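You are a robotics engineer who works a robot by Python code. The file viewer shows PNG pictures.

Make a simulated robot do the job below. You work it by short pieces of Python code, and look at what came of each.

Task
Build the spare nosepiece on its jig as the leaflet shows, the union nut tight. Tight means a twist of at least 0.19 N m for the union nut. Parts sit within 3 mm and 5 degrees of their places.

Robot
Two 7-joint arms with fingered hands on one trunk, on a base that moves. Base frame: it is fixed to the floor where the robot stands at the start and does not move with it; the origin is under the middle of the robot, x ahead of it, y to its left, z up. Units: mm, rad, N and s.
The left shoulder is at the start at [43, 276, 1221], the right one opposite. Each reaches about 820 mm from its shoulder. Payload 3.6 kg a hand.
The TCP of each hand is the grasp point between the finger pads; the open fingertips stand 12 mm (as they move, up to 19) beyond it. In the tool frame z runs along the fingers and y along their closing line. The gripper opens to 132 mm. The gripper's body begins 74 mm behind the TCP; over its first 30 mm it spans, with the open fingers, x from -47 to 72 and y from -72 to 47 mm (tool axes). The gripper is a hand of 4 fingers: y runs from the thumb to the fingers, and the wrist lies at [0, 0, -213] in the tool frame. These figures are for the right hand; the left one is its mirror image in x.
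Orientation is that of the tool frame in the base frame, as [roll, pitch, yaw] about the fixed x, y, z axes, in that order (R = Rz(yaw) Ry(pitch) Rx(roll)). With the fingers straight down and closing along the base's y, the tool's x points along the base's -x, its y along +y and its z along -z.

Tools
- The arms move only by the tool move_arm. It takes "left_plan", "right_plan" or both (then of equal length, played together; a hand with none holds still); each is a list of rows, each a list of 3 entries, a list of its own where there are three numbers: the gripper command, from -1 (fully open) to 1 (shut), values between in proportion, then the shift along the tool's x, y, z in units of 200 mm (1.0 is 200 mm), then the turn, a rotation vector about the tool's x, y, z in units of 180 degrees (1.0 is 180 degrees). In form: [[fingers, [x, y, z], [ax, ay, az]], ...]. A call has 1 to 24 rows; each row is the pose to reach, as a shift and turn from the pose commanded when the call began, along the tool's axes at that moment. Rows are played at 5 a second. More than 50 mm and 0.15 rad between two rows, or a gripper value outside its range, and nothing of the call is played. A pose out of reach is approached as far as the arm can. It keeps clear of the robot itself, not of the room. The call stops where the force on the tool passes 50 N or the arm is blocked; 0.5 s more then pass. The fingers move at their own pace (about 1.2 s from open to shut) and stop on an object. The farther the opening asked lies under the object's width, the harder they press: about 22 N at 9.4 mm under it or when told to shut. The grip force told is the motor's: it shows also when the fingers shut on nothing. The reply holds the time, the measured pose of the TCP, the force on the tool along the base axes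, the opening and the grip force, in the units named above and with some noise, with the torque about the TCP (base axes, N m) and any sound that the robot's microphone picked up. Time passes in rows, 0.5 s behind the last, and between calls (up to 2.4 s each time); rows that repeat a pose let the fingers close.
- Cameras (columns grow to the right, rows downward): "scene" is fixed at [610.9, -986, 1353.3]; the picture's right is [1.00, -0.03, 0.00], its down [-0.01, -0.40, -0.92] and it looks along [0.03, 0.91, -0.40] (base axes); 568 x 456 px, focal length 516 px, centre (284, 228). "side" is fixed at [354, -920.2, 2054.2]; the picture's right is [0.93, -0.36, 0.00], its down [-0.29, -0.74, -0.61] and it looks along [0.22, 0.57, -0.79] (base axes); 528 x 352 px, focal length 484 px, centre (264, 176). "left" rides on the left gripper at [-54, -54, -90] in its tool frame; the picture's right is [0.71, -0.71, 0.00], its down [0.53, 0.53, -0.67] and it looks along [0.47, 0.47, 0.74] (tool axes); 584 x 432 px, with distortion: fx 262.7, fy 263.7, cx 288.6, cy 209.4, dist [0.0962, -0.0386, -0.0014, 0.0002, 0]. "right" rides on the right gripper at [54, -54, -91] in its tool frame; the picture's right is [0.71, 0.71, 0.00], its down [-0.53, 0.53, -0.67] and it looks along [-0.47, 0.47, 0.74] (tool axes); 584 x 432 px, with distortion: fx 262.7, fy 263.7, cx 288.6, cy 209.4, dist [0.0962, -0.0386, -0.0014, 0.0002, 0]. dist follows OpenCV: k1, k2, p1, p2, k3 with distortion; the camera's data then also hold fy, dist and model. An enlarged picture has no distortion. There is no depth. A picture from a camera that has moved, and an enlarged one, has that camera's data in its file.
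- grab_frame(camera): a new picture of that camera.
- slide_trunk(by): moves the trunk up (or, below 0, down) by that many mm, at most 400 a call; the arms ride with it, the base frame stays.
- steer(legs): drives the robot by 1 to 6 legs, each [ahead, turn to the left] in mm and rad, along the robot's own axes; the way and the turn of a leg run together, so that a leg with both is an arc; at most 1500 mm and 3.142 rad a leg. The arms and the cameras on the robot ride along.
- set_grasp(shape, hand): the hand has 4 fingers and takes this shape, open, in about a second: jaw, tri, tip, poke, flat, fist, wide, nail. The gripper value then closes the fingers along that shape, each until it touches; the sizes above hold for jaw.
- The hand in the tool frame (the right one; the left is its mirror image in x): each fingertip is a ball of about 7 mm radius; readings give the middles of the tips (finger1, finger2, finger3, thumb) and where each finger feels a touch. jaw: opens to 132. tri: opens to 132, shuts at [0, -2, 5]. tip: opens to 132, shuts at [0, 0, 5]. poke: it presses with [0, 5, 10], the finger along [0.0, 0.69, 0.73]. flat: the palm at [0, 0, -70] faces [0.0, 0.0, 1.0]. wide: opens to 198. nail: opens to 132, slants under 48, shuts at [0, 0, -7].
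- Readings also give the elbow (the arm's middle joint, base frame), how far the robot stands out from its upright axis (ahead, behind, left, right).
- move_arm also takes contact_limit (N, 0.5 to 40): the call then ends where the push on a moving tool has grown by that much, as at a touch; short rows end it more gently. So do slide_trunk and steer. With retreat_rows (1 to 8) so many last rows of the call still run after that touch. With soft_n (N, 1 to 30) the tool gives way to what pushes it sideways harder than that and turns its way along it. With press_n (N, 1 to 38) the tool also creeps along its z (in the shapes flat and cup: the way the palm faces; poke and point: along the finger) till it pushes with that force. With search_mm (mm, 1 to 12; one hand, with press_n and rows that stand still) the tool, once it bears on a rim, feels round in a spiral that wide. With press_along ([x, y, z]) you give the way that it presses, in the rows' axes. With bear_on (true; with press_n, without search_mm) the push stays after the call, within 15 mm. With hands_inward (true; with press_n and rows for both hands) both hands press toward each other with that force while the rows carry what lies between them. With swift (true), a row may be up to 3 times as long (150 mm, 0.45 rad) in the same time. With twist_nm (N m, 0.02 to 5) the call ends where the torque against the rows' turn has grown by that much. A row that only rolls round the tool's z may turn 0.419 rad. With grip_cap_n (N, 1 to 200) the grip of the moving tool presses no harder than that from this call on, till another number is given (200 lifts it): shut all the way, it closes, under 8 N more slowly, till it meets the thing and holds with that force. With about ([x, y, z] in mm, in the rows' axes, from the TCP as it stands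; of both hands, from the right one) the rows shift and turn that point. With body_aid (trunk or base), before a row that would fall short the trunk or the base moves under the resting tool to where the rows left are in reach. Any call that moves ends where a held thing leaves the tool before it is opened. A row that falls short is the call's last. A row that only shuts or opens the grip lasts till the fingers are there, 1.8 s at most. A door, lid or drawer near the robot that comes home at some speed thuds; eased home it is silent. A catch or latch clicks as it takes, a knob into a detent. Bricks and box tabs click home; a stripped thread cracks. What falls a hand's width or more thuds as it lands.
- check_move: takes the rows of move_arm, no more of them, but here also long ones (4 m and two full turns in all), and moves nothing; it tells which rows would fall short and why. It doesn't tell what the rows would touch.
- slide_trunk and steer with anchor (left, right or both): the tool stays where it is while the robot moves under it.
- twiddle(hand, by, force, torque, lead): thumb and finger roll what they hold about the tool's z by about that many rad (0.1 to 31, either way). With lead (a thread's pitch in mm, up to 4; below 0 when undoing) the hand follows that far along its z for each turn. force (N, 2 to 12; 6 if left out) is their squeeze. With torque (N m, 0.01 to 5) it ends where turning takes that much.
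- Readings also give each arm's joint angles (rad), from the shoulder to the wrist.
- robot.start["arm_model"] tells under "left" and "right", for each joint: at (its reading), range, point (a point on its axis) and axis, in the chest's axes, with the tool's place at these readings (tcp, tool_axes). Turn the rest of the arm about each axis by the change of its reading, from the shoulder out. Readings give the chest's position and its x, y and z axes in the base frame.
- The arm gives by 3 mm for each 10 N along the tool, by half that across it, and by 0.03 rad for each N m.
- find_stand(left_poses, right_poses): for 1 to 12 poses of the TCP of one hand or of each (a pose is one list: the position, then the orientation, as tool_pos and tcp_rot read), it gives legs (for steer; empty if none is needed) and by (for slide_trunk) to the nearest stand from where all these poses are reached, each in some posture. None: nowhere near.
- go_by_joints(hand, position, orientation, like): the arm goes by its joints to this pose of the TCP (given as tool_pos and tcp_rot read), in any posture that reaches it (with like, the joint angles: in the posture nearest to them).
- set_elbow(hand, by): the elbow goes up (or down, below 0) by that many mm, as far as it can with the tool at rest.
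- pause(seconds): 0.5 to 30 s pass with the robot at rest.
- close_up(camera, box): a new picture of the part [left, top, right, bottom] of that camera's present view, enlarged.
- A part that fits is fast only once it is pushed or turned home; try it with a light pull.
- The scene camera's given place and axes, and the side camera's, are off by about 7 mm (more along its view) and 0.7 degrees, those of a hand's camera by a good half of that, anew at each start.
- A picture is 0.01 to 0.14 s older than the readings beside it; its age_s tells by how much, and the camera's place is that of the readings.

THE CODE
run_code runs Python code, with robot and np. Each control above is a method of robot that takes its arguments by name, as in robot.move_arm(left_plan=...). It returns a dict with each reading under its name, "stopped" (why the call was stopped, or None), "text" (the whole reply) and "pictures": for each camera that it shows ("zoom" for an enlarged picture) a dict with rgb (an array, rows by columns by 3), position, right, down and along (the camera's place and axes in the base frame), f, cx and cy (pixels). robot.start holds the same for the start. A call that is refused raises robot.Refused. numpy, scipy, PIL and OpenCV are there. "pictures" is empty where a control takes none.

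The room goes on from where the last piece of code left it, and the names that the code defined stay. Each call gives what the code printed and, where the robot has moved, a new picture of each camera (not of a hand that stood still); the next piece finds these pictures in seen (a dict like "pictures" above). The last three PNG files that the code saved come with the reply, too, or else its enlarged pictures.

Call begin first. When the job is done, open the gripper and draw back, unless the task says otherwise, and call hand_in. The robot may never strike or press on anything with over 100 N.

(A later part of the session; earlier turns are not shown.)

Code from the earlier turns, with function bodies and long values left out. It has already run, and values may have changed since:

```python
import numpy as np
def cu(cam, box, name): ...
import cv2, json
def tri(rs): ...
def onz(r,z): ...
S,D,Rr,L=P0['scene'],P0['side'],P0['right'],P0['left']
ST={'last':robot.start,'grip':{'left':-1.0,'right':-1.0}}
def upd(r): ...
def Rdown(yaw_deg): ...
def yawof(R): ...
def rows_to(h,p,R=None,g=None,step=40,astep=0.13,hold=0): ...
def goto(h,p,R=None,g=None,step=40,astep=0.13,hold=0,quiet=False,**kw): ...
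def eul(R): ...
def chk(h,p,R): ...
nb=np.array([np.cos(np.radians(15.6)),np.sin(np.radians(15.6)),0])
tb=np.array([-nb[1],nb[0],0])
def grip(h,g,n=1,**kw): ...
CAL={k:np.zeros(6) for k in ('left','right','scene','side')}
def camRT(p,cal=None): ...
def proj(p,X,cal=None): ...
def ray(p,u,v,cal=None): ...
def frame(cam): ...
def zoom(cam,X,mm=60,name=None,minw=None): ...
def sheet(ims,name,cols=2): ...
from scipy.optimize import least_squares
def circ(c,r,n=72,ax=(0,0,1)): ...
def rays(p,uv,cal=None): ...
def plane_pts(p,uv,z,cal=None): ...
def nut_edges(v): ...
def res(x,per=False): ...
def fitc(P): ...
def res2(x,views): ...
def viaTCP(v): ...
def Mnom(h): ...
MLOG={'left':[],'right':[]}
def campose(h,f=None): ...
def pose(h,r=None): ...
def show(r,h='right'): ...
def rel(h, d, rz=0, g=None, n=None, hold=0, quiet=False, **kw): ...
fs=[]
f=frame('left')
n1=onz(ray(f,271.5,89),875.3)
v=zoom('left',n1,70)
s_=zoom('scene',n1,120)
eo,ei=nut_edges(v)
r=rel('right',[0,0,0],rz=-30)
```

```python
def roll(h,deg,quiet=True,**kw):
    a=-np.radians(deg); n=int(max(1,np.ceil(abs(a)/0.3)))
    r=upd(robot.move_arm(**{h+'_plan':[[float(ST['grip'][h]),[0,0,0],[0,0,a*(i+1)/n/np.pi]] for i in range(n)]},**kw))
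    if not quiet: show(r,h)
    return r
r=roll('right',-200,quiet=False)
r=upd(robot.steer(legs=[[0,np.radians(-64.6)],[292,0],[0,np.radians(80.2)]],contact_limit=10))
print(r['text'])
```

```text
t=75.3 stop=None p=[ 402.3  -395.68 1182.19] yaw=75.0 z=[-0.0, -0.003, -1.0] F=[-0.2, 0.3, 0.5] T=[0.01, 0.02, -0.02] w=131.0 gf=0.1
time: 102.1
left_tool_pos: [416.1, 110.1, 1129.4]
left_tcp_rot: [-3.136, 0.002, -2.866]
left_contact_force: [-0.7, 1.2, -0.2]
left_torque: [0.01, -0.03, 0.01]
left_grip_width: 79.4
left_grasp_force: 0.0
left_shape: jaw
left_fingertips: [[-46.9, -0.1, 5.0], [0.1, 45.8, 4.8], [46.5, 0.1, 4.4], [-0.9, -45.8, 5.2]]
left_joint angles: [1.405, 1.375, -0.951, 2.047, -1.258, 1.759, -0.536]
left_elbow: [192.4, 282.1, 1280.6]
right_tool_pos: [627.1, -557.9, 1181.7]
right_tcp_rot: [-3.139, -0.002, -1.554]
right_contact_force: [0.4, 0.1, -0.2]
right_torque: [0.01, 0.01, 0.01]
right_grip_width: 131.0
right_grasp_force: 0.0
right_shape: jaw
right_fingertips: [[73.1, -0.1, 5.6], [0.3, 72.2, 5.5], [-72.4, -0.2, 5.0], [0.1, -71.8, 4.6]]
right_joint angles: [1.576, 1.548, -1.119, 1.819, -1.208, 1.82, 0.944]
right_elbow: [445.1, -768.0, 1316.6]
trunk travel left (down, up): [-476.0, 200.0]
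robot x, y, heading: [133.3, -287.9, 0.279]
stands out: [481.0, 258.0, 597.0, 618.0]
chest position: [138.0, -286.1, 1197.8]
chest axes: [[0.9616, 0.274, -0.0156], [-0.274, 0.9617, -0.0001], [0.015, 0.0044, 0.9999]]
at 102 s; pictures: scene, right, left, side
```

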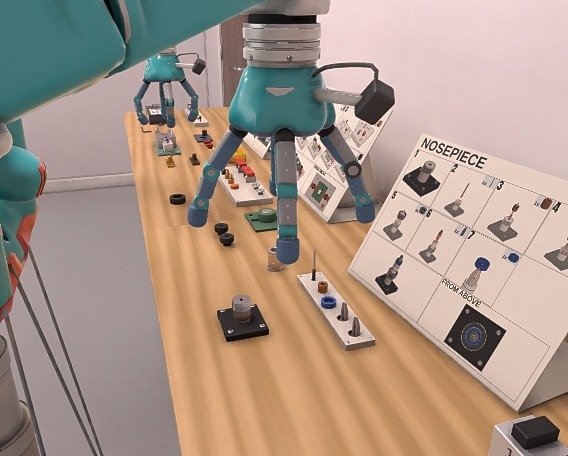

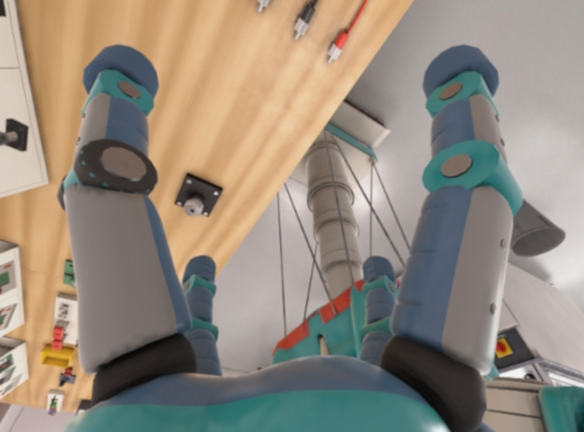

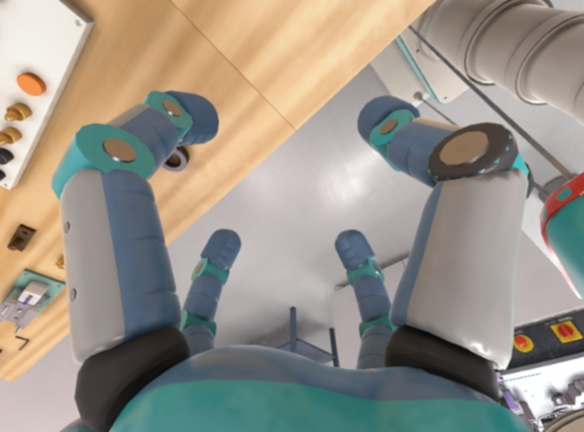

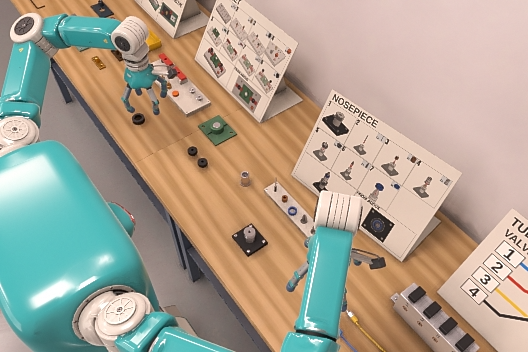

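```python
def on_t(r,t):
    o,d=r; s=(t-o@tb)/(d@tb); X=o+s*d; return np.array([X@nb,X@tb,X[2]])
S['cam']='scene'; D['cam']='side'
for nm,uv,t in [('chest cam',(46,180),-313),('torso',(37,220),-313),('torso low',(22,280),-313),('torso low2',(8,315),-400),('rod',(30,265),-200),('rod low',(100,455),-200),('rod2',(90,455),-425),('rod2 top',(10,320),-425),('pole',(35,430),-313)]:
    print(nm,on_t(ray(S,*uv),t))
poses=[list(p)+eul(Rdown(y)) for p in [(568,-256,1050),(568,-256,910),(746,-297,880),(694,-133,900),(623,-66,890),(746,-297,1000)] for y in (16,106)]
print(robot.find_stand(right_poses=poses))
print(robot.find_stand(left_poses=[[386,323,873]+eul(Rdown(0)),[500,-100,873]+eul(Rdown(0))]))
```

```text
chest cam [ 202.35 -313.   1109.92]
torso [ 179.1  -313.   1048.43]
torso low [ 139.94 -313.    950.75]
torso low2 [ 131.69 -400.    941.96]
rod [ 132.31 -200.    921.52]
rod low [ 185.88 -200.    444.27]
rod2 [ 204.79 -425.    672.89]
rod2 top [ 139.28 -425.    948.01]
pole [ 104.75 -313.    649.21]
{'stopped': None, 'text': 'legs: [[0.0, 0.524]]\nby: 0.0', 'legs': [[0.0, 0.524]], 'by': 0.0, 'pictures': {}}
{'stopped': None, 'text': 'legs: []\nby: 0.0', 'legs': [], 'by': 0.0, 'pictures': {}}
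at 102 s; pictures: scene, side
```

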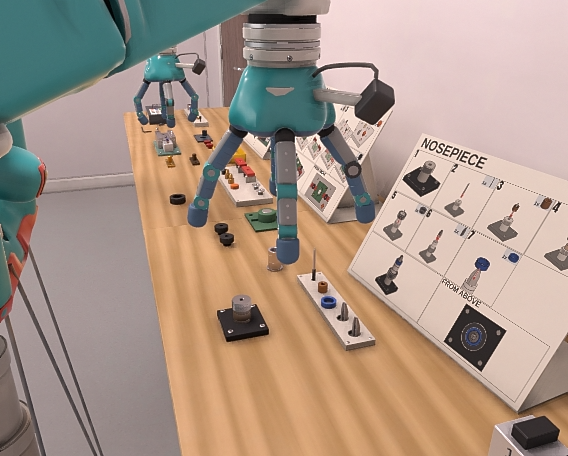

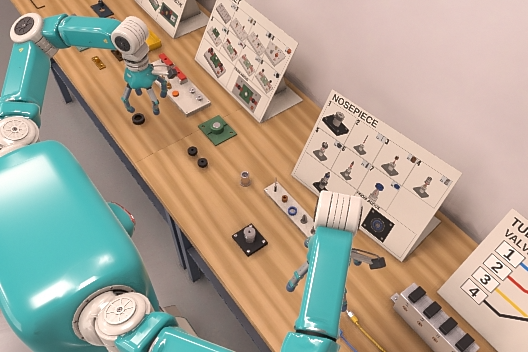

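```python
r=upd(robot.steer(legs=[[80,0]],contact_limit=10)); print(r['stopped'],r['robot x, y, heading'])
def chk(h,p,R):
    rows=rows_to(h,p,R,step=1e4,astep=10)
    return robot.check_move(**{h+'_plan':rows})['text'].split('\n')[0][:260]
for p in [(568,-256,1050),(568,-256,910),(746,-297,880),(694,-133,900),(694,-133,1000),(623,-66,890),(623,-66,1020),(746,-297,1000)]:
    for yaw in (16,106,196):
        print(p,yaw,chk('right',p,Rdown(yaw)))
print(chk('left',(386,323,873),Rdown(16)))
print(chk('left',(500,-100,873),Rdown(16)))
print(chk('left',(568,-256,1000),Rdown(-30)))
```

```text
None [208.7, -264.9, 0.273]
(568, -256, 1050) 16 every row is in reach
(568, -256, 1050) 106 every row is in reach
(568, -256, 1050) 196 every row is in reach
(568, -256, 910) 16 every row is in reach
(568, -256, 910) 106 every row is in reach
(568, -256, 910) 196 every row is in reach
(746, -297, 880) 16 every row is in reach
(746, -297, 880) 106 every row is in reach
(746, -297, 880) 196 every row is in reach
(694, -133, 900) 16 every row is in reach
(694, -133, 900) 106 every row is in reach
(694, -133, 900) 196 every row is in reach
(694, -133, 1000) 16 every row is in reach
(694, -133, 1000) 106 every row is in reach
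(694, -133, 1000) 196 every row is in reach
(623, -66, 890) 16 every row is in reach
(623, -66, 890) 106 every row is in reach
(623, -66, 890) 196 every row is in reach
(623, -66, 1020) 16 every row is in reach
(623, -66, 1020) 106 every row is in reach
(623, -66, 1020) 196 every row is in reach
(746, -297, 1000) 16 every row is in reach
(746, -297, 1000) 106 every row is in reach
(746, -297, 1000) 196 every row is in reach
every row is in reach
every row is in reach
every row is in reach
at 104 s; pictures: scene, right, left, side
```

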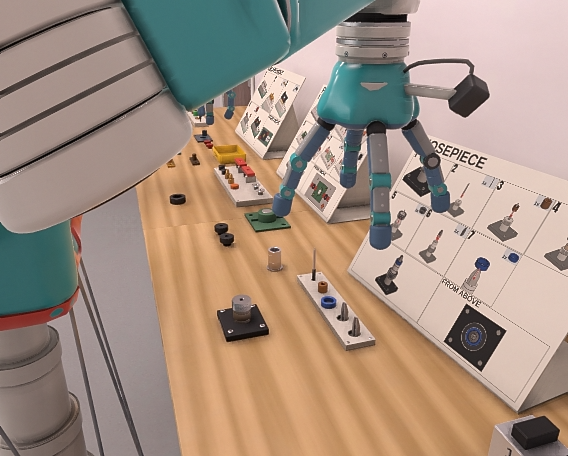

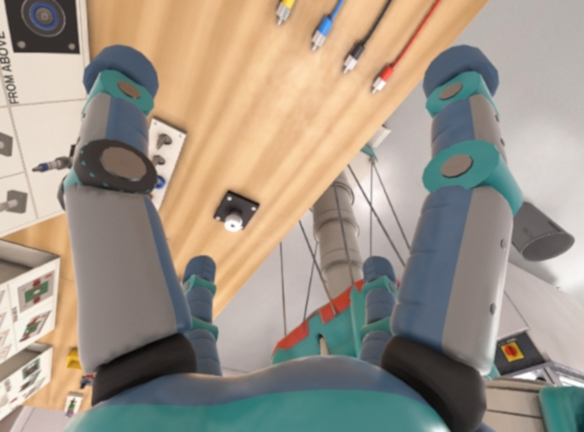

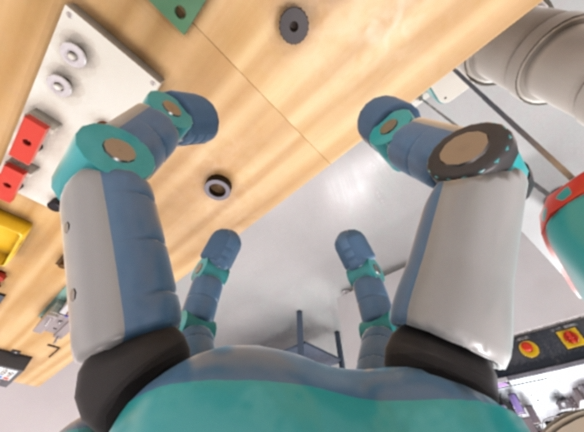

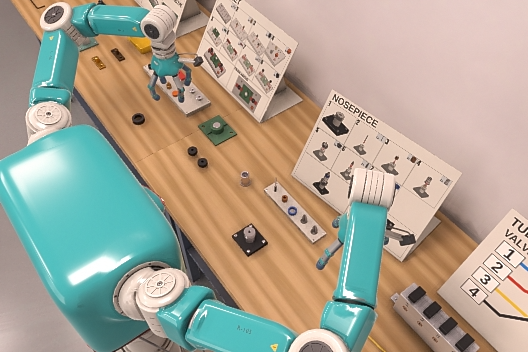

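```python
jig=np.array([568.3,-255.9,910.])
r=goto('right',[568,-256,1040],Rdown(90),hold=2)
VJ=[]
for dp,yaw in [((0,0,110),90),((0,0,40),90),((0,0,40),160),((0,0,40),230),((0,0,110),230),((20,-10,70),130),((0,0,40),20),((-20,20,100),20)]:
    r=goto('right',jig+dp,Rdown(yaw),hold=3)
    VJ.append(zoom('right',jig+[0,0,-15],110))
sheet(VJ,'a.png',3)
```

```text
t=107.0 stop=None p=[ 569.41 -256.43 1039.2 ] yaw=89.8 z=[0.003, -0.001, -1.0] F=[-0.2, 0.36, -0.14] T=[0.0, 0.0, -0.01] w=131.0 gf=0.1
t=107.8 stop=None p=[ 566.52 -255.04 1020.6 ] yaw=90.0 z=[0.001, -0.0, -1.0] F=[-0.05, -0.33, 0.01] T=[0.01, 0.03, 0.01] w=131.0 gf=0.1
t=108.9 stop=None p=[ 569.62 -255.51  946.84] yaw=89.9 z=[-0.006, 0.0, -1.0] F=[0.01, -0.15, -0.68] T=[-0.03, 0.03, 0.0] w=131.0 gf=0.0
t=111.6 stop=None p=[ 567.9  -254.32  952.23] yaw=160.2 z=[0.003, -0.002, -1.0] F=[-0.01, -0.06, 0.03] T=[-0.01, 0.0, -0.02] w=131.0 gf=0.1
t=114.3 stop=None p=[ 567.27 -256.55  950.59] yaw=-130.0 z=[-0.002, 0.001, -1.0] F=[0.3, 0.04, 0.01] T=[-0.01, 0.0, 0.05] w=131.0 gf=0.0
t=115.4 stop=None p=[ 568.61 -256.84 1019.58] yaw=-130.1 z=[-0.001, 0.001, -1.0] F=[-0.1, -0.48, 0.25] T=[-0.03, 0.03, -0.05] w=131.0 gf=0.0
t=118.9 stop=None p=[ 590.72 -265.67  978.23] yaw=129.9 z=[-0.001, -0.001, -1.0] F=[-0.13, -0.21, -0.09] T=[-0.01, 0.02, -0.03] w=131.0 gf=0.0
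t=123.0 stop=None p=[ 566.2  -256.06  952.44] yaw=20.1 z=[0.006, 0.002, -1.0] F=[0.19, -0.15, 0.01] T=[0.0, 0.0, 0.0] w=131.0 gf=0.1
t=123.6 stop=None p=[ 565.19 -252.16  960.  ] yaw=20.6 z=[-0.003, 0.002, -1.0] F=[-0.2, 0.0, 0.1] T=[0.04, -0.02, -0.04] w=131.0 gf=0.1
at 124 s; pictures: scene, right, side, a.png
```

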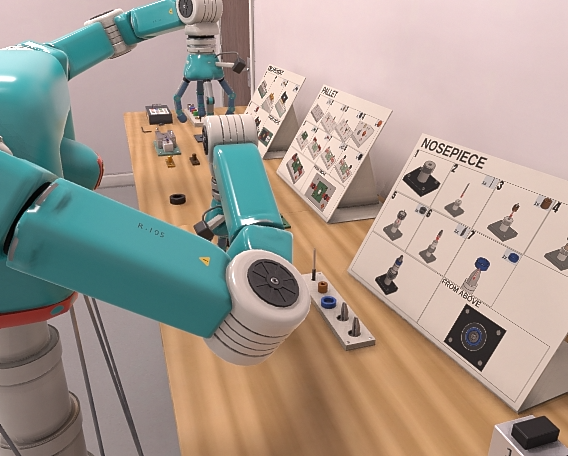

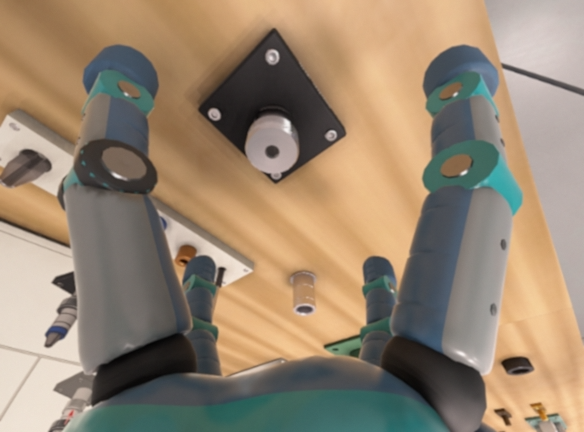

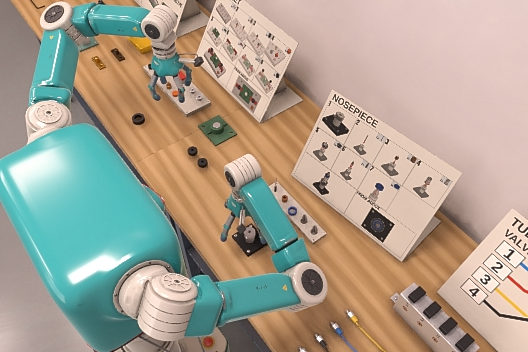

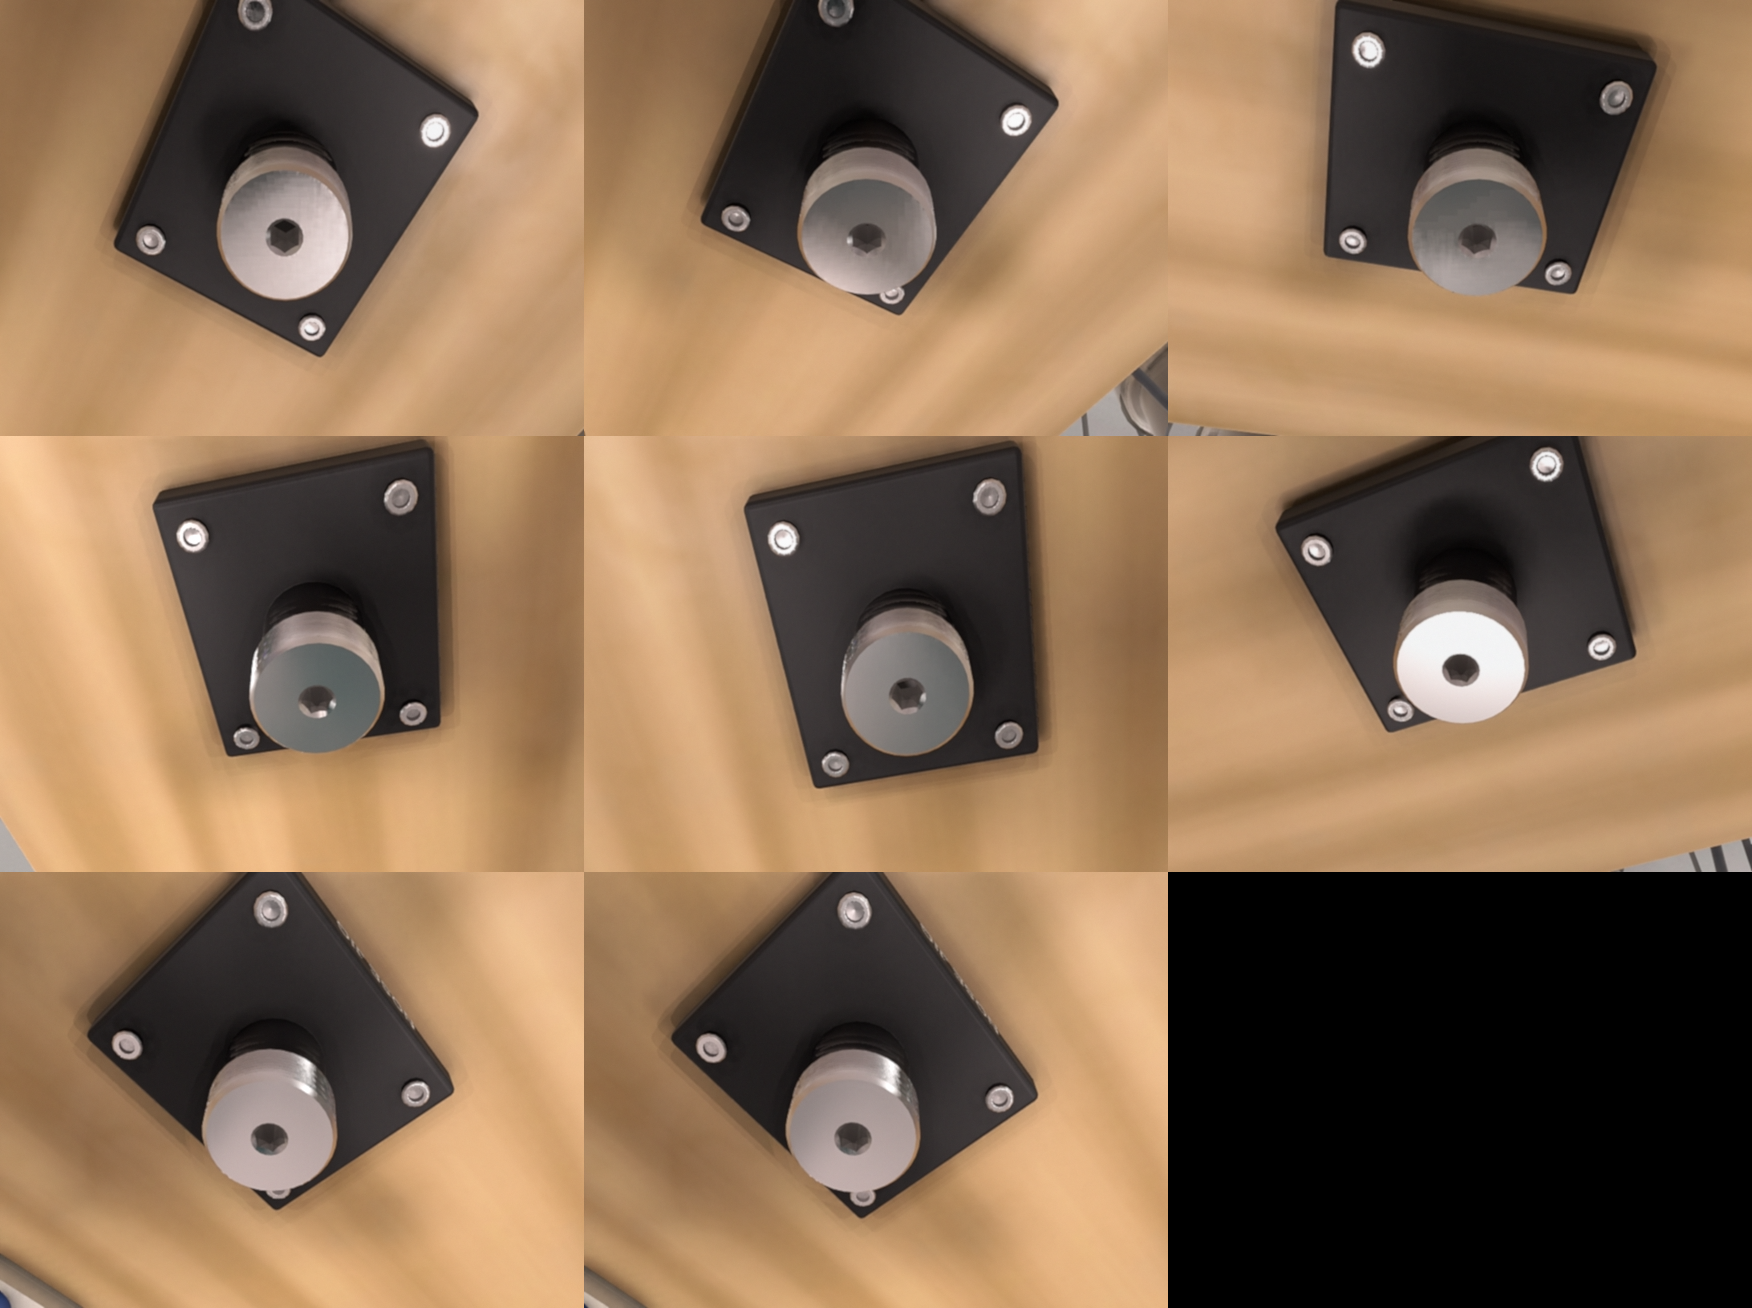

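```python
print(r['text'])
obs={0:{'h':(284.5,237),'A':(255,12),'B':(435,130.5),'C':(312,328),'D':(151,239.5)},
1:{'h':(866,239),'A':(836,9),'B':(1016,119.5),'D':(735.5,217.5)},
2:{'h':(1477,239),'B':(1368,49.5),'C':(1616,98),'D':(1558,272.5),'A':(1352.5,240)},
3:{'h':(317,701),'B':(192,536),'C':(400,497),'D':(413,713),'A':(246,737)},
4:{'h':(907.5,695.5),'B':(783,538.5),'C':(989,496),'D':(1009,735),'A':(835,763.5)},
5:{'h':(1461,669.5),'A':(1316.5,550),'B':(1546,464),'C':(1602,646.5),'D':(1400,709.5)},
6:{'h':(269.5,1138.5),'A':(126.5,1045),'B':(270.5,909.5),'C':(415.5,1093)}}
for k,o in obs.items():
    for n,uv in o.items():
        u=(uv[0]-584*(k%3),uv[1]-436*(k//3)); o[n]=u
        print(k,n,onz(ray(VJ[k],*u),910 if n=='h' else 873),end=' | ')
    print()
```

```text
time: 123.6
left_tool_pos: [493.8, 129.7, 1128.8]
left_tcp_rot: [-3.136, 0.002, -2.866]
left_contact_force: [0.4, -0.2, 0.0]
left_torque: [0.04, -0.02, 0.02]
left_grip_width: 79.4
left_grasp_force: 0.2
left_shape: jaw
left_fingertips: [[-46.9, -0.1, 5.0], [0.1, 45.8, 4.8], [46.5, 0.1, 4.4], [-0.1, -46.1, 5.1]]
left_joint angles: [1.395, 1.375, -0.953, 2.053, -1.267, 1.752, -0.536]
left_elbow: [269.4, 305.8, 1282.9]
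right_tool_pos: [565.9, -252.0, 958.3]
right_tcp_rot: [3.139, -0.002, -2.784]
right_contact_force: [-0.2, 0.0, 0.1]
right_torque: [0.04, -0.02, -0.04]
right_grip_width: 131.0
right_grasp_force: 0.1
right_shape: jaw
right_fingertips: [[73.1, -0.1, 5.6], [0.3, 72.2, 5.5], [-72.4, -0.2, 5.0], [0.1, -71.8, 4.6]]
right_joint angles: [0.969, 0.44, -0.862, 2.039, -1.965, 2.012, 3.012]
right_elbow: [597.9, -516.2, 1061.8]
right hand out of reach, approached as far as the arm can: row 1 (row 1: joint 6, 7 at its end (1 is at the shoulder); short by 23.0 mm and 0.0 rad)
right joints allow a turn about the tool's z of: [0.0, -6.109]
trunk travel left (down, up): [-480.0, 196.0]
robot x, y, heading: [208.5, -265.0, 0.274]
stands out: [460.0, 261.0, 597.0, 414.0]
chest position: [212.5, -265.2, 1200.0]
chest axes: [[0.9616, 0.2739, -0.0149], [-0.274, 0.9617, 0.0002], [0.0143, 0.0039, 0.9999]]
0 h [ 569.29 -254.23  910.  ] | 0 A [ 602.35 -277.26  873.  ] | 0 B [ 551.58 -291.4   873.  ] | 0 C [ 534.93 -230.63  873.  ] | 0 D [ 586.1 -217.1  873. ] | 
1 h [ 571.37 -255.47  910.  ] | 1 A [ 603.62 -278.18  873.  ] | 1 B [ 553.25 -292.35  873.  ] | 1 D [ 587.88 -218.32  873.  ] | 
2 h [ 571.07 -258.9   910.  ] | 2 B [ 587.76 -222.27  873.  ] | 2 C [ 603.85 -283.23  873.  ] | 2 D [ 553.19 -296.84  873.  ] | 2 A [ 537.06 -235.94  873.  ] | 
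3 h [ 574.75 -260.8   910.  ] | 3 B [ 541.25 -237.85  873.  ] | 3 C [ 592.11 -224.2   873.  ] | 3 D [ 608.71 -284.88  873.  ] | 3 A [ 557.61 -298.35  873.  ] | 
4 h [ 576.65 -261.23  910.  ] | 4 B [ 543.24 -238.41  873.  ] | 4 C [ 593.83 -224.56  873.  ] | 4 D [ 610.54 -285.17  873.  ] | 4 A [ 559.7  -298.65  873.  ] | 
5 h [ 571.95 -257.38  910.  ] | 5 A [ 588.47 -220.71  873.  ] | 5 B [ 604.35 -280.65  873.  ] | 5 C [ 553.83 -294.42  873.  ] | 5 D [ 537.96 -234.06  873.  ] | 
6 h [ 575.44 -252.45  910.  ] | 6 A [ 609.45 -275.52  873.  ] | 6 B [ 558.26 -289.28  873.  ] | 6 C [ 541.73 -228.25  873.  ] |
at 124 s; pictures: none, as the robot has not moved
```

```python
W0={'h':np.array([573,-257,910.]),'s1':np.array([606,-280,873.]),'s2':np.array([555,-294,873.]),'s3':np.array([539,-233,873.]),'s4':np.array([590,-220,873.])}
OB=[]
for k,o in obs.items():
    for n,uv in o.items():
        if n!='h':
            X=onz(ray(VJ[k],*uv),873); n=min(['s1','s2','s3','s4'],key=lambda s:np.linalg.norm(W0[s]-X))
        OB.append((VJ[k],n,np.array(uv,float)))
def BA(OB,W0,cam='right',sv=0.3,verbose=True):
    names=list(W0); views=[]; 
    for v,_,_ in OB:
        if not any(v is w for w in views): views.append(v)
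    idx=[[i for i,w in enumerate(views) if w is v][0] for v,_,_ in OB]
    def res(x):
        cal=x[:6]; W=x[6:6+3*len(names)].reshape(-1,3); dv=x[6+3*len(names):].reshape(-1,6)
        out=[]
        for (v,n,uv),i in zip(OB,idx):
            out+=list((proj(v,W[names.index(n)],cal+dv[i])[0]-uv)/0.8)
        return np.r_[out,cal[:3]/3,cal[3:]/0.005,(dv[:,:3]/sv).ravel(),(dv[:,3:]/0.001).ravel()]
    x0=np.r_[np.zeros(6),np.concatenate([W0[n] for n in names]),np.zeros(6*len(views))]
    s=least_squares(res,x0,x_scale='jac')
    C=np.linalg.inv(s.jac.T@s.jac); sd=np.sqrt(np.diag(C))
    W=dict(zip(names,s.x[6:6+3*len(names)].reshape(-1,3)))
    if verbose:
        print('cal',s.x[:3],s.x[3:6]*1000,'sd',sd[:3],sd[3:6]*1000,'pix rms',np.std(s.fun[:2*len(OB)])*0.8)
        for i,n in enumerate(names): print(n,W[n],sd[6+3*i:9+3*i])
        print(s.x[6+3*len(names):].reshape(-1,6)*[1,1,1,1000,1000,1000])
    return s.x[:6],W
cal,W=BA(OB,W0)
r=upd(robot.set_elbow(hand='right',by=200)); print(r['right_elbow'],r['right_joint angles'],r['stopped']); show(r)
```

```text
cal [-0.16 -3.6  -3.18] [ 2.11 -2.99 -6.17] sd [0.53 2.1  2.29] [2.88 3.45 3.78] pix rms 0.44468077636983044
h [ 574.43 -256.81  907.62] [0.17 0.17 3.16]
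s1 [ 608.15 -280.2   871.86] [0.34 0.3  3.25]
s2 [ 557.05 -294.38  871.08] [0.27 0.32 3.26]
s3 [ 540.37 -233.34  871.29] [0.29 0.28 3.26]
s4 [ 591.52 -219.4   870.96] [0.29 0.33 3.27]
[[-0.27 -0.52 -0.27  1.53 -0.71 -0.1 ]
 [-0.34  0.33  0.06 -0.56 -0.54 -0.34]
 [ 0.18 -0.09  0.12  0.1   0.31 -0.07]
 [ 0.51 -0.07  0.05 -0.03  0.97  0.36]
 [-0.37 -0.06 -0.23  0.32 -1.09 -0.09]
 [ 0.21  0.76  0.11 -1.83  0.62 -0.07]
 [ 0.08 -0.38  0.13  0.56  0.33  0.06]]
[598.4, -516.3, 1059.0] [0.97, 0.44, -0.862, 2.039, -1.967, 2.012, 3.012] None
t=124.0 stop=None p=[ 565.07 -251.97  960.02] yaw=20.6 z=[-0.003, 0.001, -1.0] F=[0.5, 0.4, -0.2] T=[0.03, 0.02, 0.01] w=131.0 gf=0.0
at 124 s; pictures: scene, side
```

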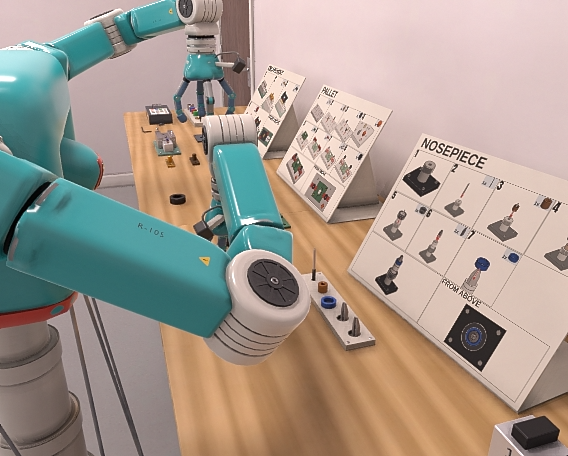

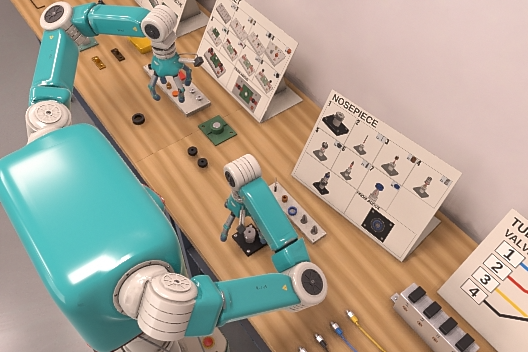

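```python
CAL['right']=cal; JIG=W['h'].copy(); WJ=W
r=roll('right',80)
r=upd(robot.set_elbow(hand='right',by=200)); print(r['right_elbow'],r['right_joint angles'],r['stopped']); show(r)
def warn(r):
    for l in r['text'].split('\n'):
        if any(k in l for k in ('out of reach','short','sound','heard','microphone','click','thud','crack')): print('  !!',l)
_show=show
def show(r,h='right'):
    _show(r,h); warn(r)
r=goto('right',[600,-240,1010],Rdown(100))
r=goto('right',[690,-200,1010],Rdown(100),g=-1,hold=3); print(r['right_elbow'],r['right_joint angles'])
VT=[]
VT.append(zoom('right',[700,-150,890],130)); VT.append(zoom('right',[735,-265,880],130))
sheet(VT,'a.png')
```

```text
[610.8, -484.1, 1346.3] [1.941, 0.641, -1.92, 2.047, -1.381, 0.923, 1.719] None
t=127.2 stop=None p=[ 566.37 -253.24  961.34] yaw=100.5 z=[-0.001, 0.004, -1.0] F=[-0.3, -0.1, 1.0] T=[0.01, 0.02, 0.02] w=131.0 gf=0.1
t=128.1 stop=None p=[ 601.58 -238.75 1009.94] yaw=99.9 z=[-0.002, 0.003, -1.0] F=[0.3, 0.1, 0.5] T=[0.01, -0.01, 0.0] w=131.0 gf=0.1
t=129.4 stop=None p=[ 685.74 -201.27 1009.71] yaw=100.0 z=[0.002, 0.001, -1.0] F=[0.49, 0.02, -0.06] T=[0.01, 0.01, -0.01] w=131.0 gf=0.0
[615.6, -467.7, 1324.8] [1.881, 0.576, -1.799, 1.499, -1.154, 1.175, 1.248]
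at 129 s; pictures: scene, right, side, a.png
```

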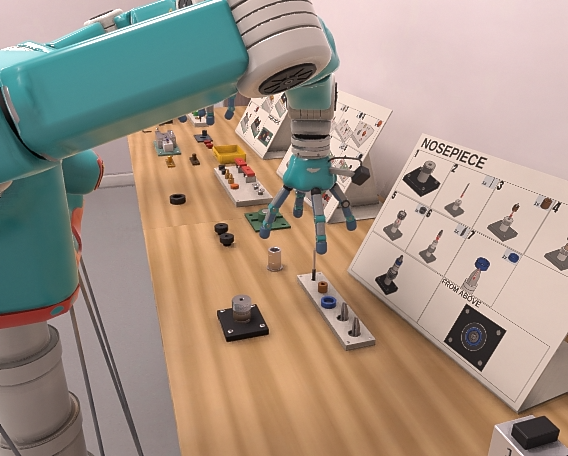

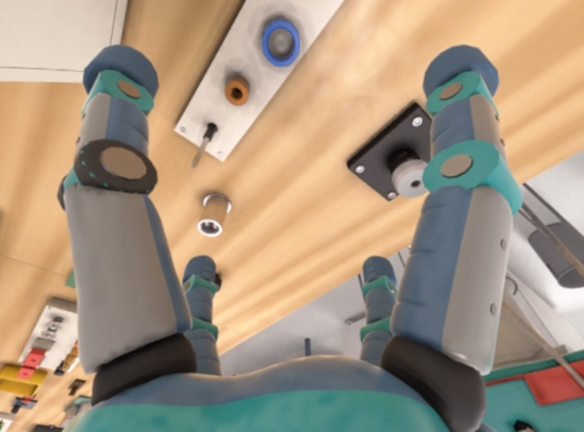

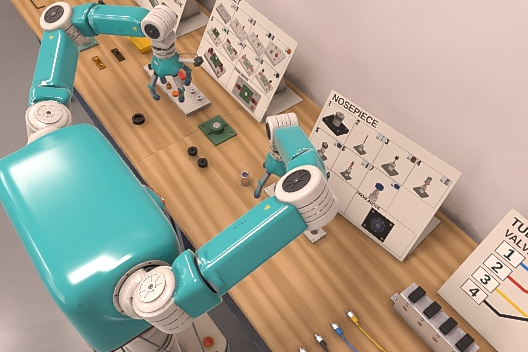

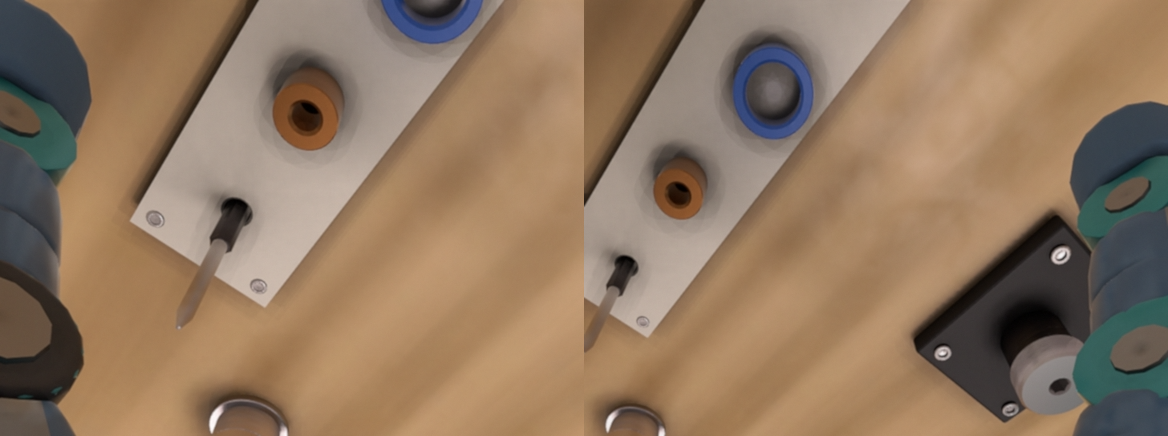

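```python
VNd=[];VB=[]
for yaw in (100,170,240,60):
    if yaw==60: roll('right',-100)
    r=goto('right',[697,-145,985],Rdown(yaw),hold=3)
    VNd.append(zoom('right',[697,-133,905],75)); VB.append(zoom('right',[712,-198,880],75))
print(r['right_elbow'],r['right_joint angles'])
sheet(VNd,'a.png'); sheet(VB,'b.png')
```

```text
t=130.8 stop=None p=[ 699.71 -142.08  985.24] yaw=100.0 z=[0.002, -0.003, -1.0] F=[-0.18, 0.03, -0.17] T=[0.0, 0.0, 0.03] w=131.0 gf=0.0
t=133.5 stop=None p=[ 695.77 -144.77  983.76] yaw=170.0 z=[-0.005, -0.001, -1.0] F=[0.35, 0.24, 0.45] T=[0.0, 0.01, 0.0] w=131.0 gf=0.0
t=136.2 stop=None p=[ 697.89 -146.95  985.48] yaw=-120.1 z=[0.005, 0.003, -1.0] F=[0.05, 0.27, 0.17] T=[-0.03, -0.02, -0.03] w=131.0 gf=0.1
t=140.7 stop=None p=[ 698.5  -146.87  984.58] yaw=60.0 z=[0.001, -0.004, -1.0] F=[-0.2, 0.04, -0.05] T=[-0.02, 0.02, 0.01] w=131.0 gf=0.0
[607.4, -403.2, 1301.2] [1.883, 0.356, -1.88, 1.211, -1.035, 1.157, 1.843]
at 141 s; pictures: scene, right, side, a.png, b.png
```

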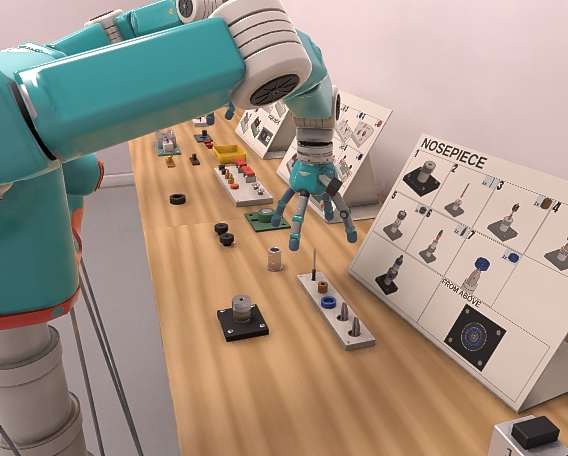

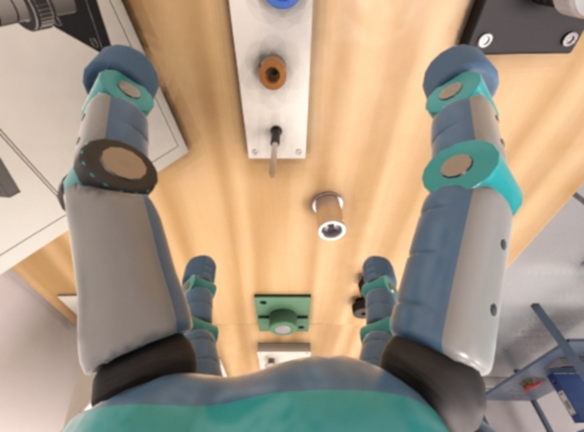

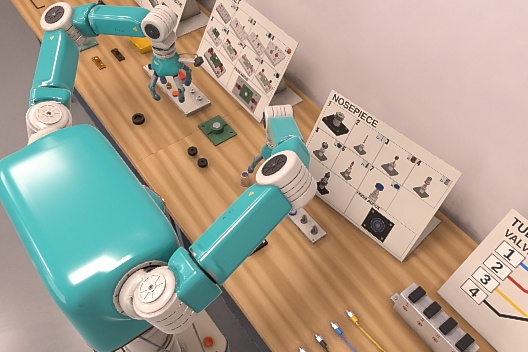

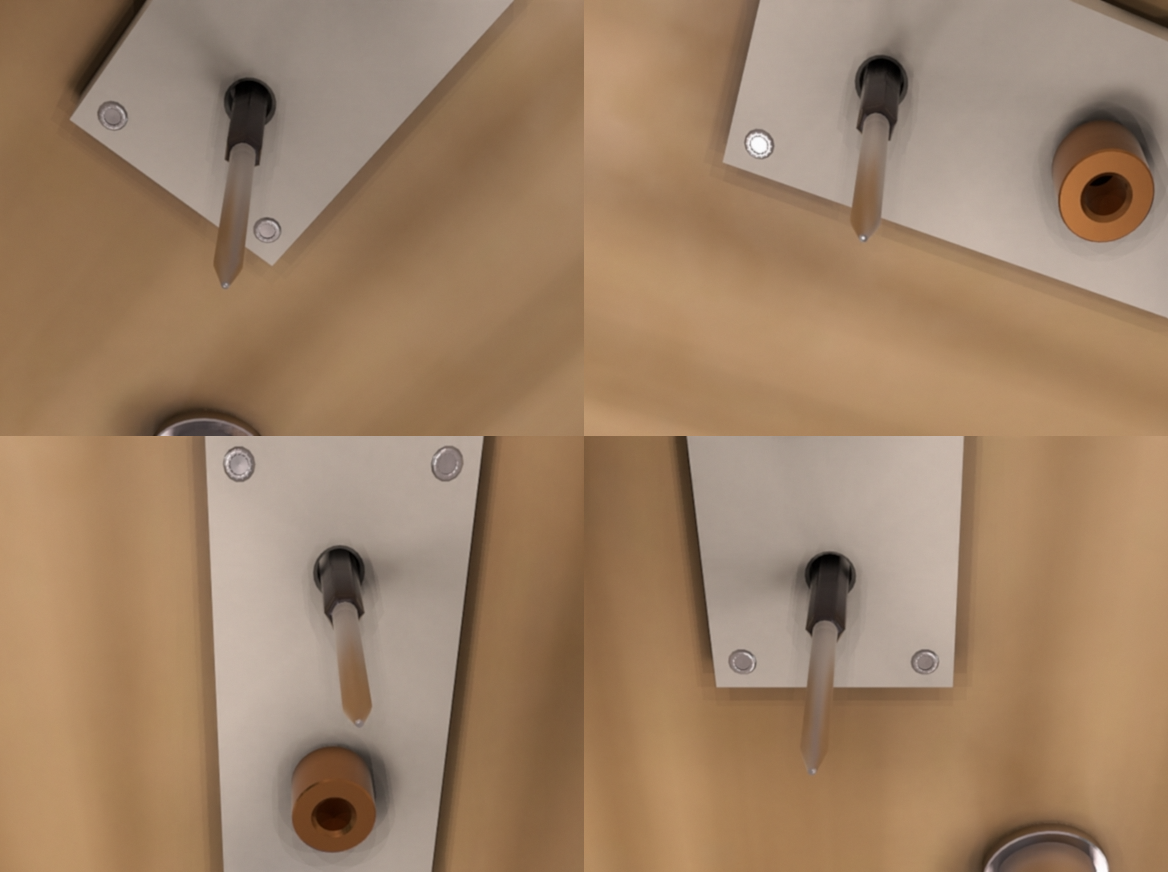

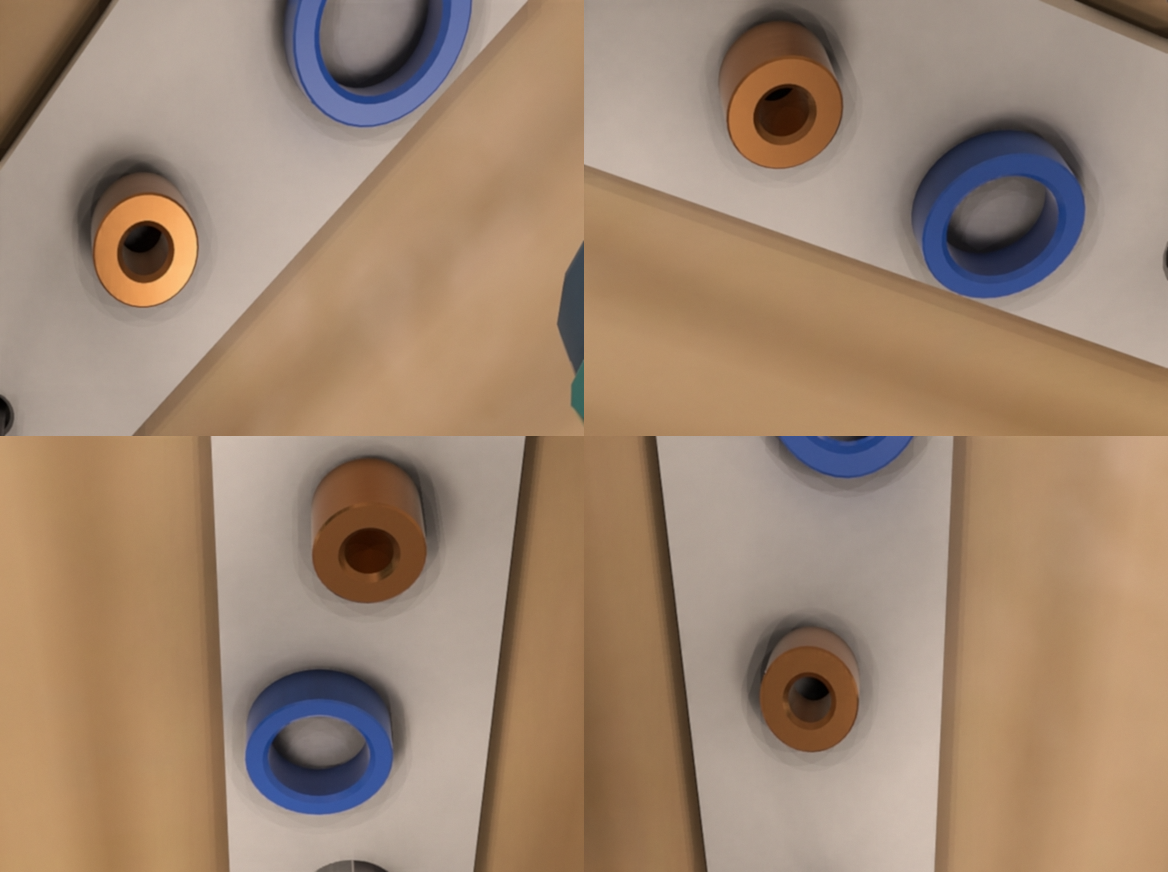

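```python
def addobs(OB,views,d,cols=2):
    for k,o in d.items():
        H,Wd=views[k]['rgb'].shape[:2]
        for n,uv in o.items(): OB.append((views[k],n,np.array([uv[0]-Wd*(k%cols),uv[1]-H*(k//cols)],float)))
OB2=list(OB)
addobs(OB2,VNd,{0:{'tip':(225,285.5),'nh':(250,103),'t1':(112.5,116),'t2':(267,230)},1:{'tip':(863,238.5),'nh':(881.5,80.5),'t2':(759,144),'bush':(1106.5,195)},
 2:{'tip':(359,722.5),'nh':(339,570),'t2':(239,464.5),'t1':(447,463.5),'bush':(334,815.5)},3:{'tip':(812.5,770),'nh':(830.5,576),'t1':(742,662),'t2':(925,661.5)}})
addobs(OB2,VB,{0:{'bush':(146,250)},1:{'bush':(784.5,112.5),'ring':(1003.5,224.5)},2:{'bush':(369.5,553),'ring':(319.5,756)},3:{'bush':(809.5,698.5)}})
W1=dict(WJ); W1.update(tip=np.array([697,-133,941.]),nh=np.array([697,-133,872.]),t1=np.array([710,-115,872.]),t2=np.array([677,-124,872.]),bush=np.array([710,-175,887.]),ring=np.array([720,-220,882.]))
cal,W=BA(OB2,W1); CAL['right']=cal
def rectify(v,c,mm=20,px=400,cal=None):
    # view from above: picture right = -y(base), up = +x(base)
    g=(np.arange(px)+.5-px/2)*mm/px
    U,V=np.meshgrid(g,g); X=np.c_[c[0]-V.ravel(),c[1]-U.ravel(),np.full(px*px,c[2])]
    uv=proj(v,X,cal).astype(np.float32)-0.5
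    return cv2.remap(v['rgb'],uv[:,0].reshape(px,px),uv[:,1].reshape(px,px),cv2.INTER_CUBIC)
def gam(im,g=0.6): return (255*(im/255.)**g).astype(np.uint8)
sheet([gam(rectify(v,W['h']-[0,0,1],14,350)) for v in VJ],'a.png',4)
```

```text
cal [ 0.29 -3.39 -3.09] [ 2.93 -5.1  -5.54] sd [0.44 2.08 2.28] [2.72 3.25 3.61] pix rms 0.4164272307255706
h [ 574.42 -256.87  907.78] [0.17 0.16 3.15]
s1 [ 608.07 -280.28  871.98] [0.33 0.29 3.24]
s2 [ 556.99 -294.36  871.19] [0.27 0.31 3.25]
s3 [ 540.42 -233.34  871.42] [0.29 0.28 3.25]
s4 [ 591.57 -219.49  871.13] [0.29 0.33 3.25]
tip [ 705.51 -128.3   937.09] [0.19 0.22 3.16]
nh [ 705.72 -128.09  869.1 ] [0.2  0.23 3.38]
t1 [ 719.2  -104.77  869.84] [0.3  0.38 3.38]
t2 [ 682.17 -114.88  869.67] [0.28 0.3  3.38]
bush [ 717.69 -172.2   884.88] [0.24 0.29 3.31]
ring [ 722.99 -219.19  877.6 ] [0.44 0.74 3.4 ]
[[-0.28 -0.52 -0.26  1.51 -0.72 -0.11]
 [-0.41  0.3   0.04 -0.51 -0.66 -0.37]
 [ 0.11 -0.09  0.11  0.11  0.21 -0.09]
 [ 0.42 -0.06  0.04 -0.04  0.83  0.36]
 [-0.4  -0.04 -0.21  0.25 -1.14 -0.08]
 [ 0.2   0.77  0.12 -1.88  0.61 -0.07]
 [-0.01 -0.41  0.12  0.62  0.19  0.07]
 [-0.06  0.36  0.12 -1.09 -0.39 -0.4 ]
 [ 0.59  0.28  0.17 -0.83  1.    0.41]
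 [-0.05 -0.49 -0.12  0.97 -0.03 -0.06]
 [-0.25 -0.09 -0.17  0.75 -0.54 -0.09]
 [-0.17  0.38  0.21 -0.95 -0.36 -0.11]
 [ 0.55  0.29 -0.04 -0.64  1.23  0.62]
 [-0.02 -0.53 -0.07  1.4   0.02 -0.1 ]
 [-0.22 -0.18 -0.11  0.46 -0.45 -0.2 ]]
at 141 s; pictures: a.png
```

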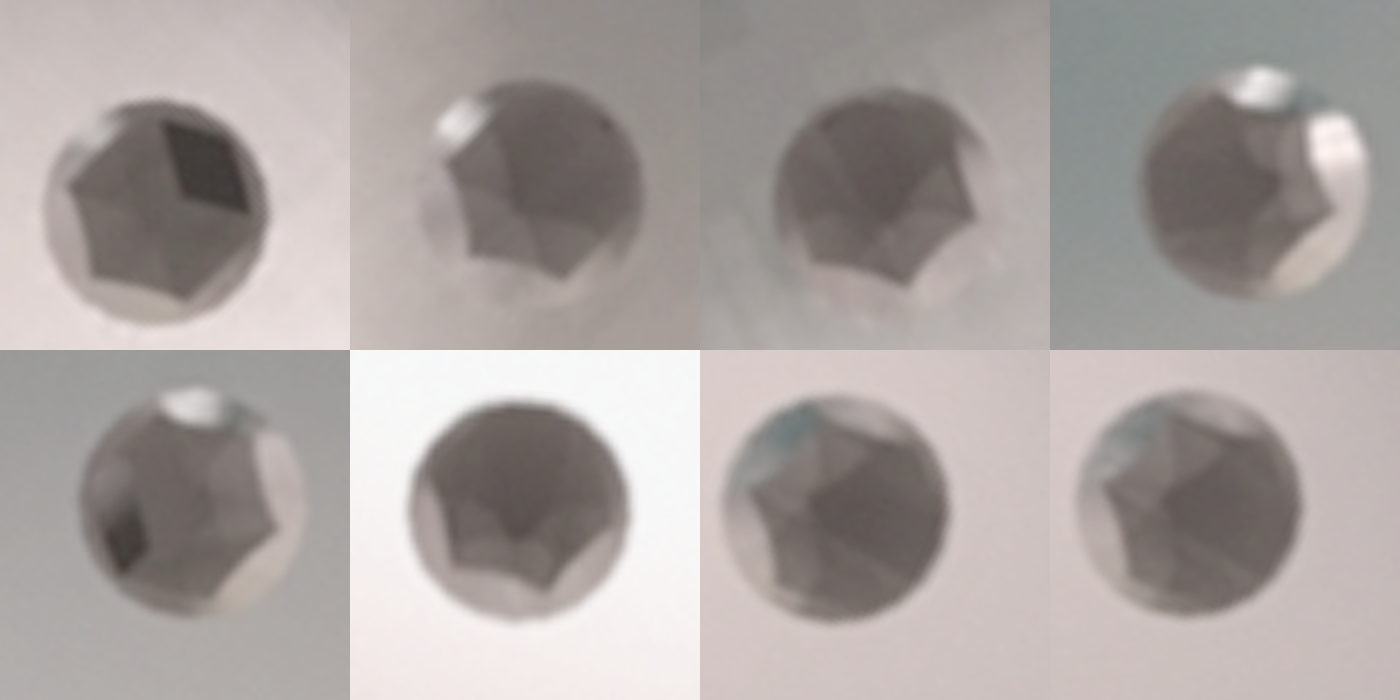

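```python
JIG=W['h'].copy(); WT=dict(W)
r=goto('right',[JIG[0]+20,JIG[1],1000],Rdown(135.5))
r=upd(robot.set_grasp(shape='tip',hand='right')); ST['grip']['right']=-1
r=goto('right',[JIG[0],JIG[1],935],Rdown(135.5),g=0.87,hold=3)
r=goto('right',[JIG[0],JIG[1],928],Rdown(135.5),hold=2)
v1=zoom('right',JIG,50)
r=rel('right',[0,0,-14],n=14,contact_limit=1.5); print(r['right_fingertips'],r.get('right_touch'))
r=upd(robot.pause(seconds=1)); show(r)
v2=zoom('right',JIG,50); s2=zoom('scene',JIG+[-6,0,5],70)
sheet([v1,v2,s2],'a.png',3)
```

```text
t=143.4 stop=None p=[ 593.95 -256.4  1001.19] yaw=135.7 z=[-0.001, 0.005, -1.0] F=[0.4, 0.4, 0.0] T=[0.01, -0.01, -0.02] w=131.0 gf=0.0
t=145.9 stop=None p=[ 574.92 -258.14  935.99] yaw=135.4 z=[-0.004, -0.005, -1.0] F=[0.11, -0.13, -0.24] T=[0.01, -0.02, -0.02] w=36.5 gf=0.1
t=147.3 stop=None p=[ 574.84 -256.75  927.61] yaw=136.0 z=[0.005, 0.001, -1.0] F=[0.42, 0.17, -0.13] T=[-0.01, -0.01, 0.0] w=9.4 gf=0.0
t=149.1 stop=stopped in row 6 (right hand): the force on the tool changed by as much as was asked; the commanded pose now lies on the row's line, as far along as the tool got p=[ 575.65 -254.83  922.9 ] yaw=136.0 z=[0.005, 0.002, -1.0] F=[-0.3, -0.4, 2.5] T=[-0.01, 0.03, 0.02] w=9.5 gf=0.2
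[[91.6, -0.1, -5.1], [0.3, 11.0, 5.1], [-92.3, -0.2, -7.2], [-0.6, -11.2, 4.8]] [None, [0.1, 9.7, 12.2], None, [-1.4, -11.3, 13.7]]
t=150.1 stop=None p=[ 575.37 -255.14  923.18] yaw=136.0 z=[0.005, 0.003, -1.0] F=[-0.35, -0.15, 3.33] T=[0.01, -0.04, -0.01] w=8.5 gf=0.0
at 150 s; pictures: scene, right, side, a.png
```

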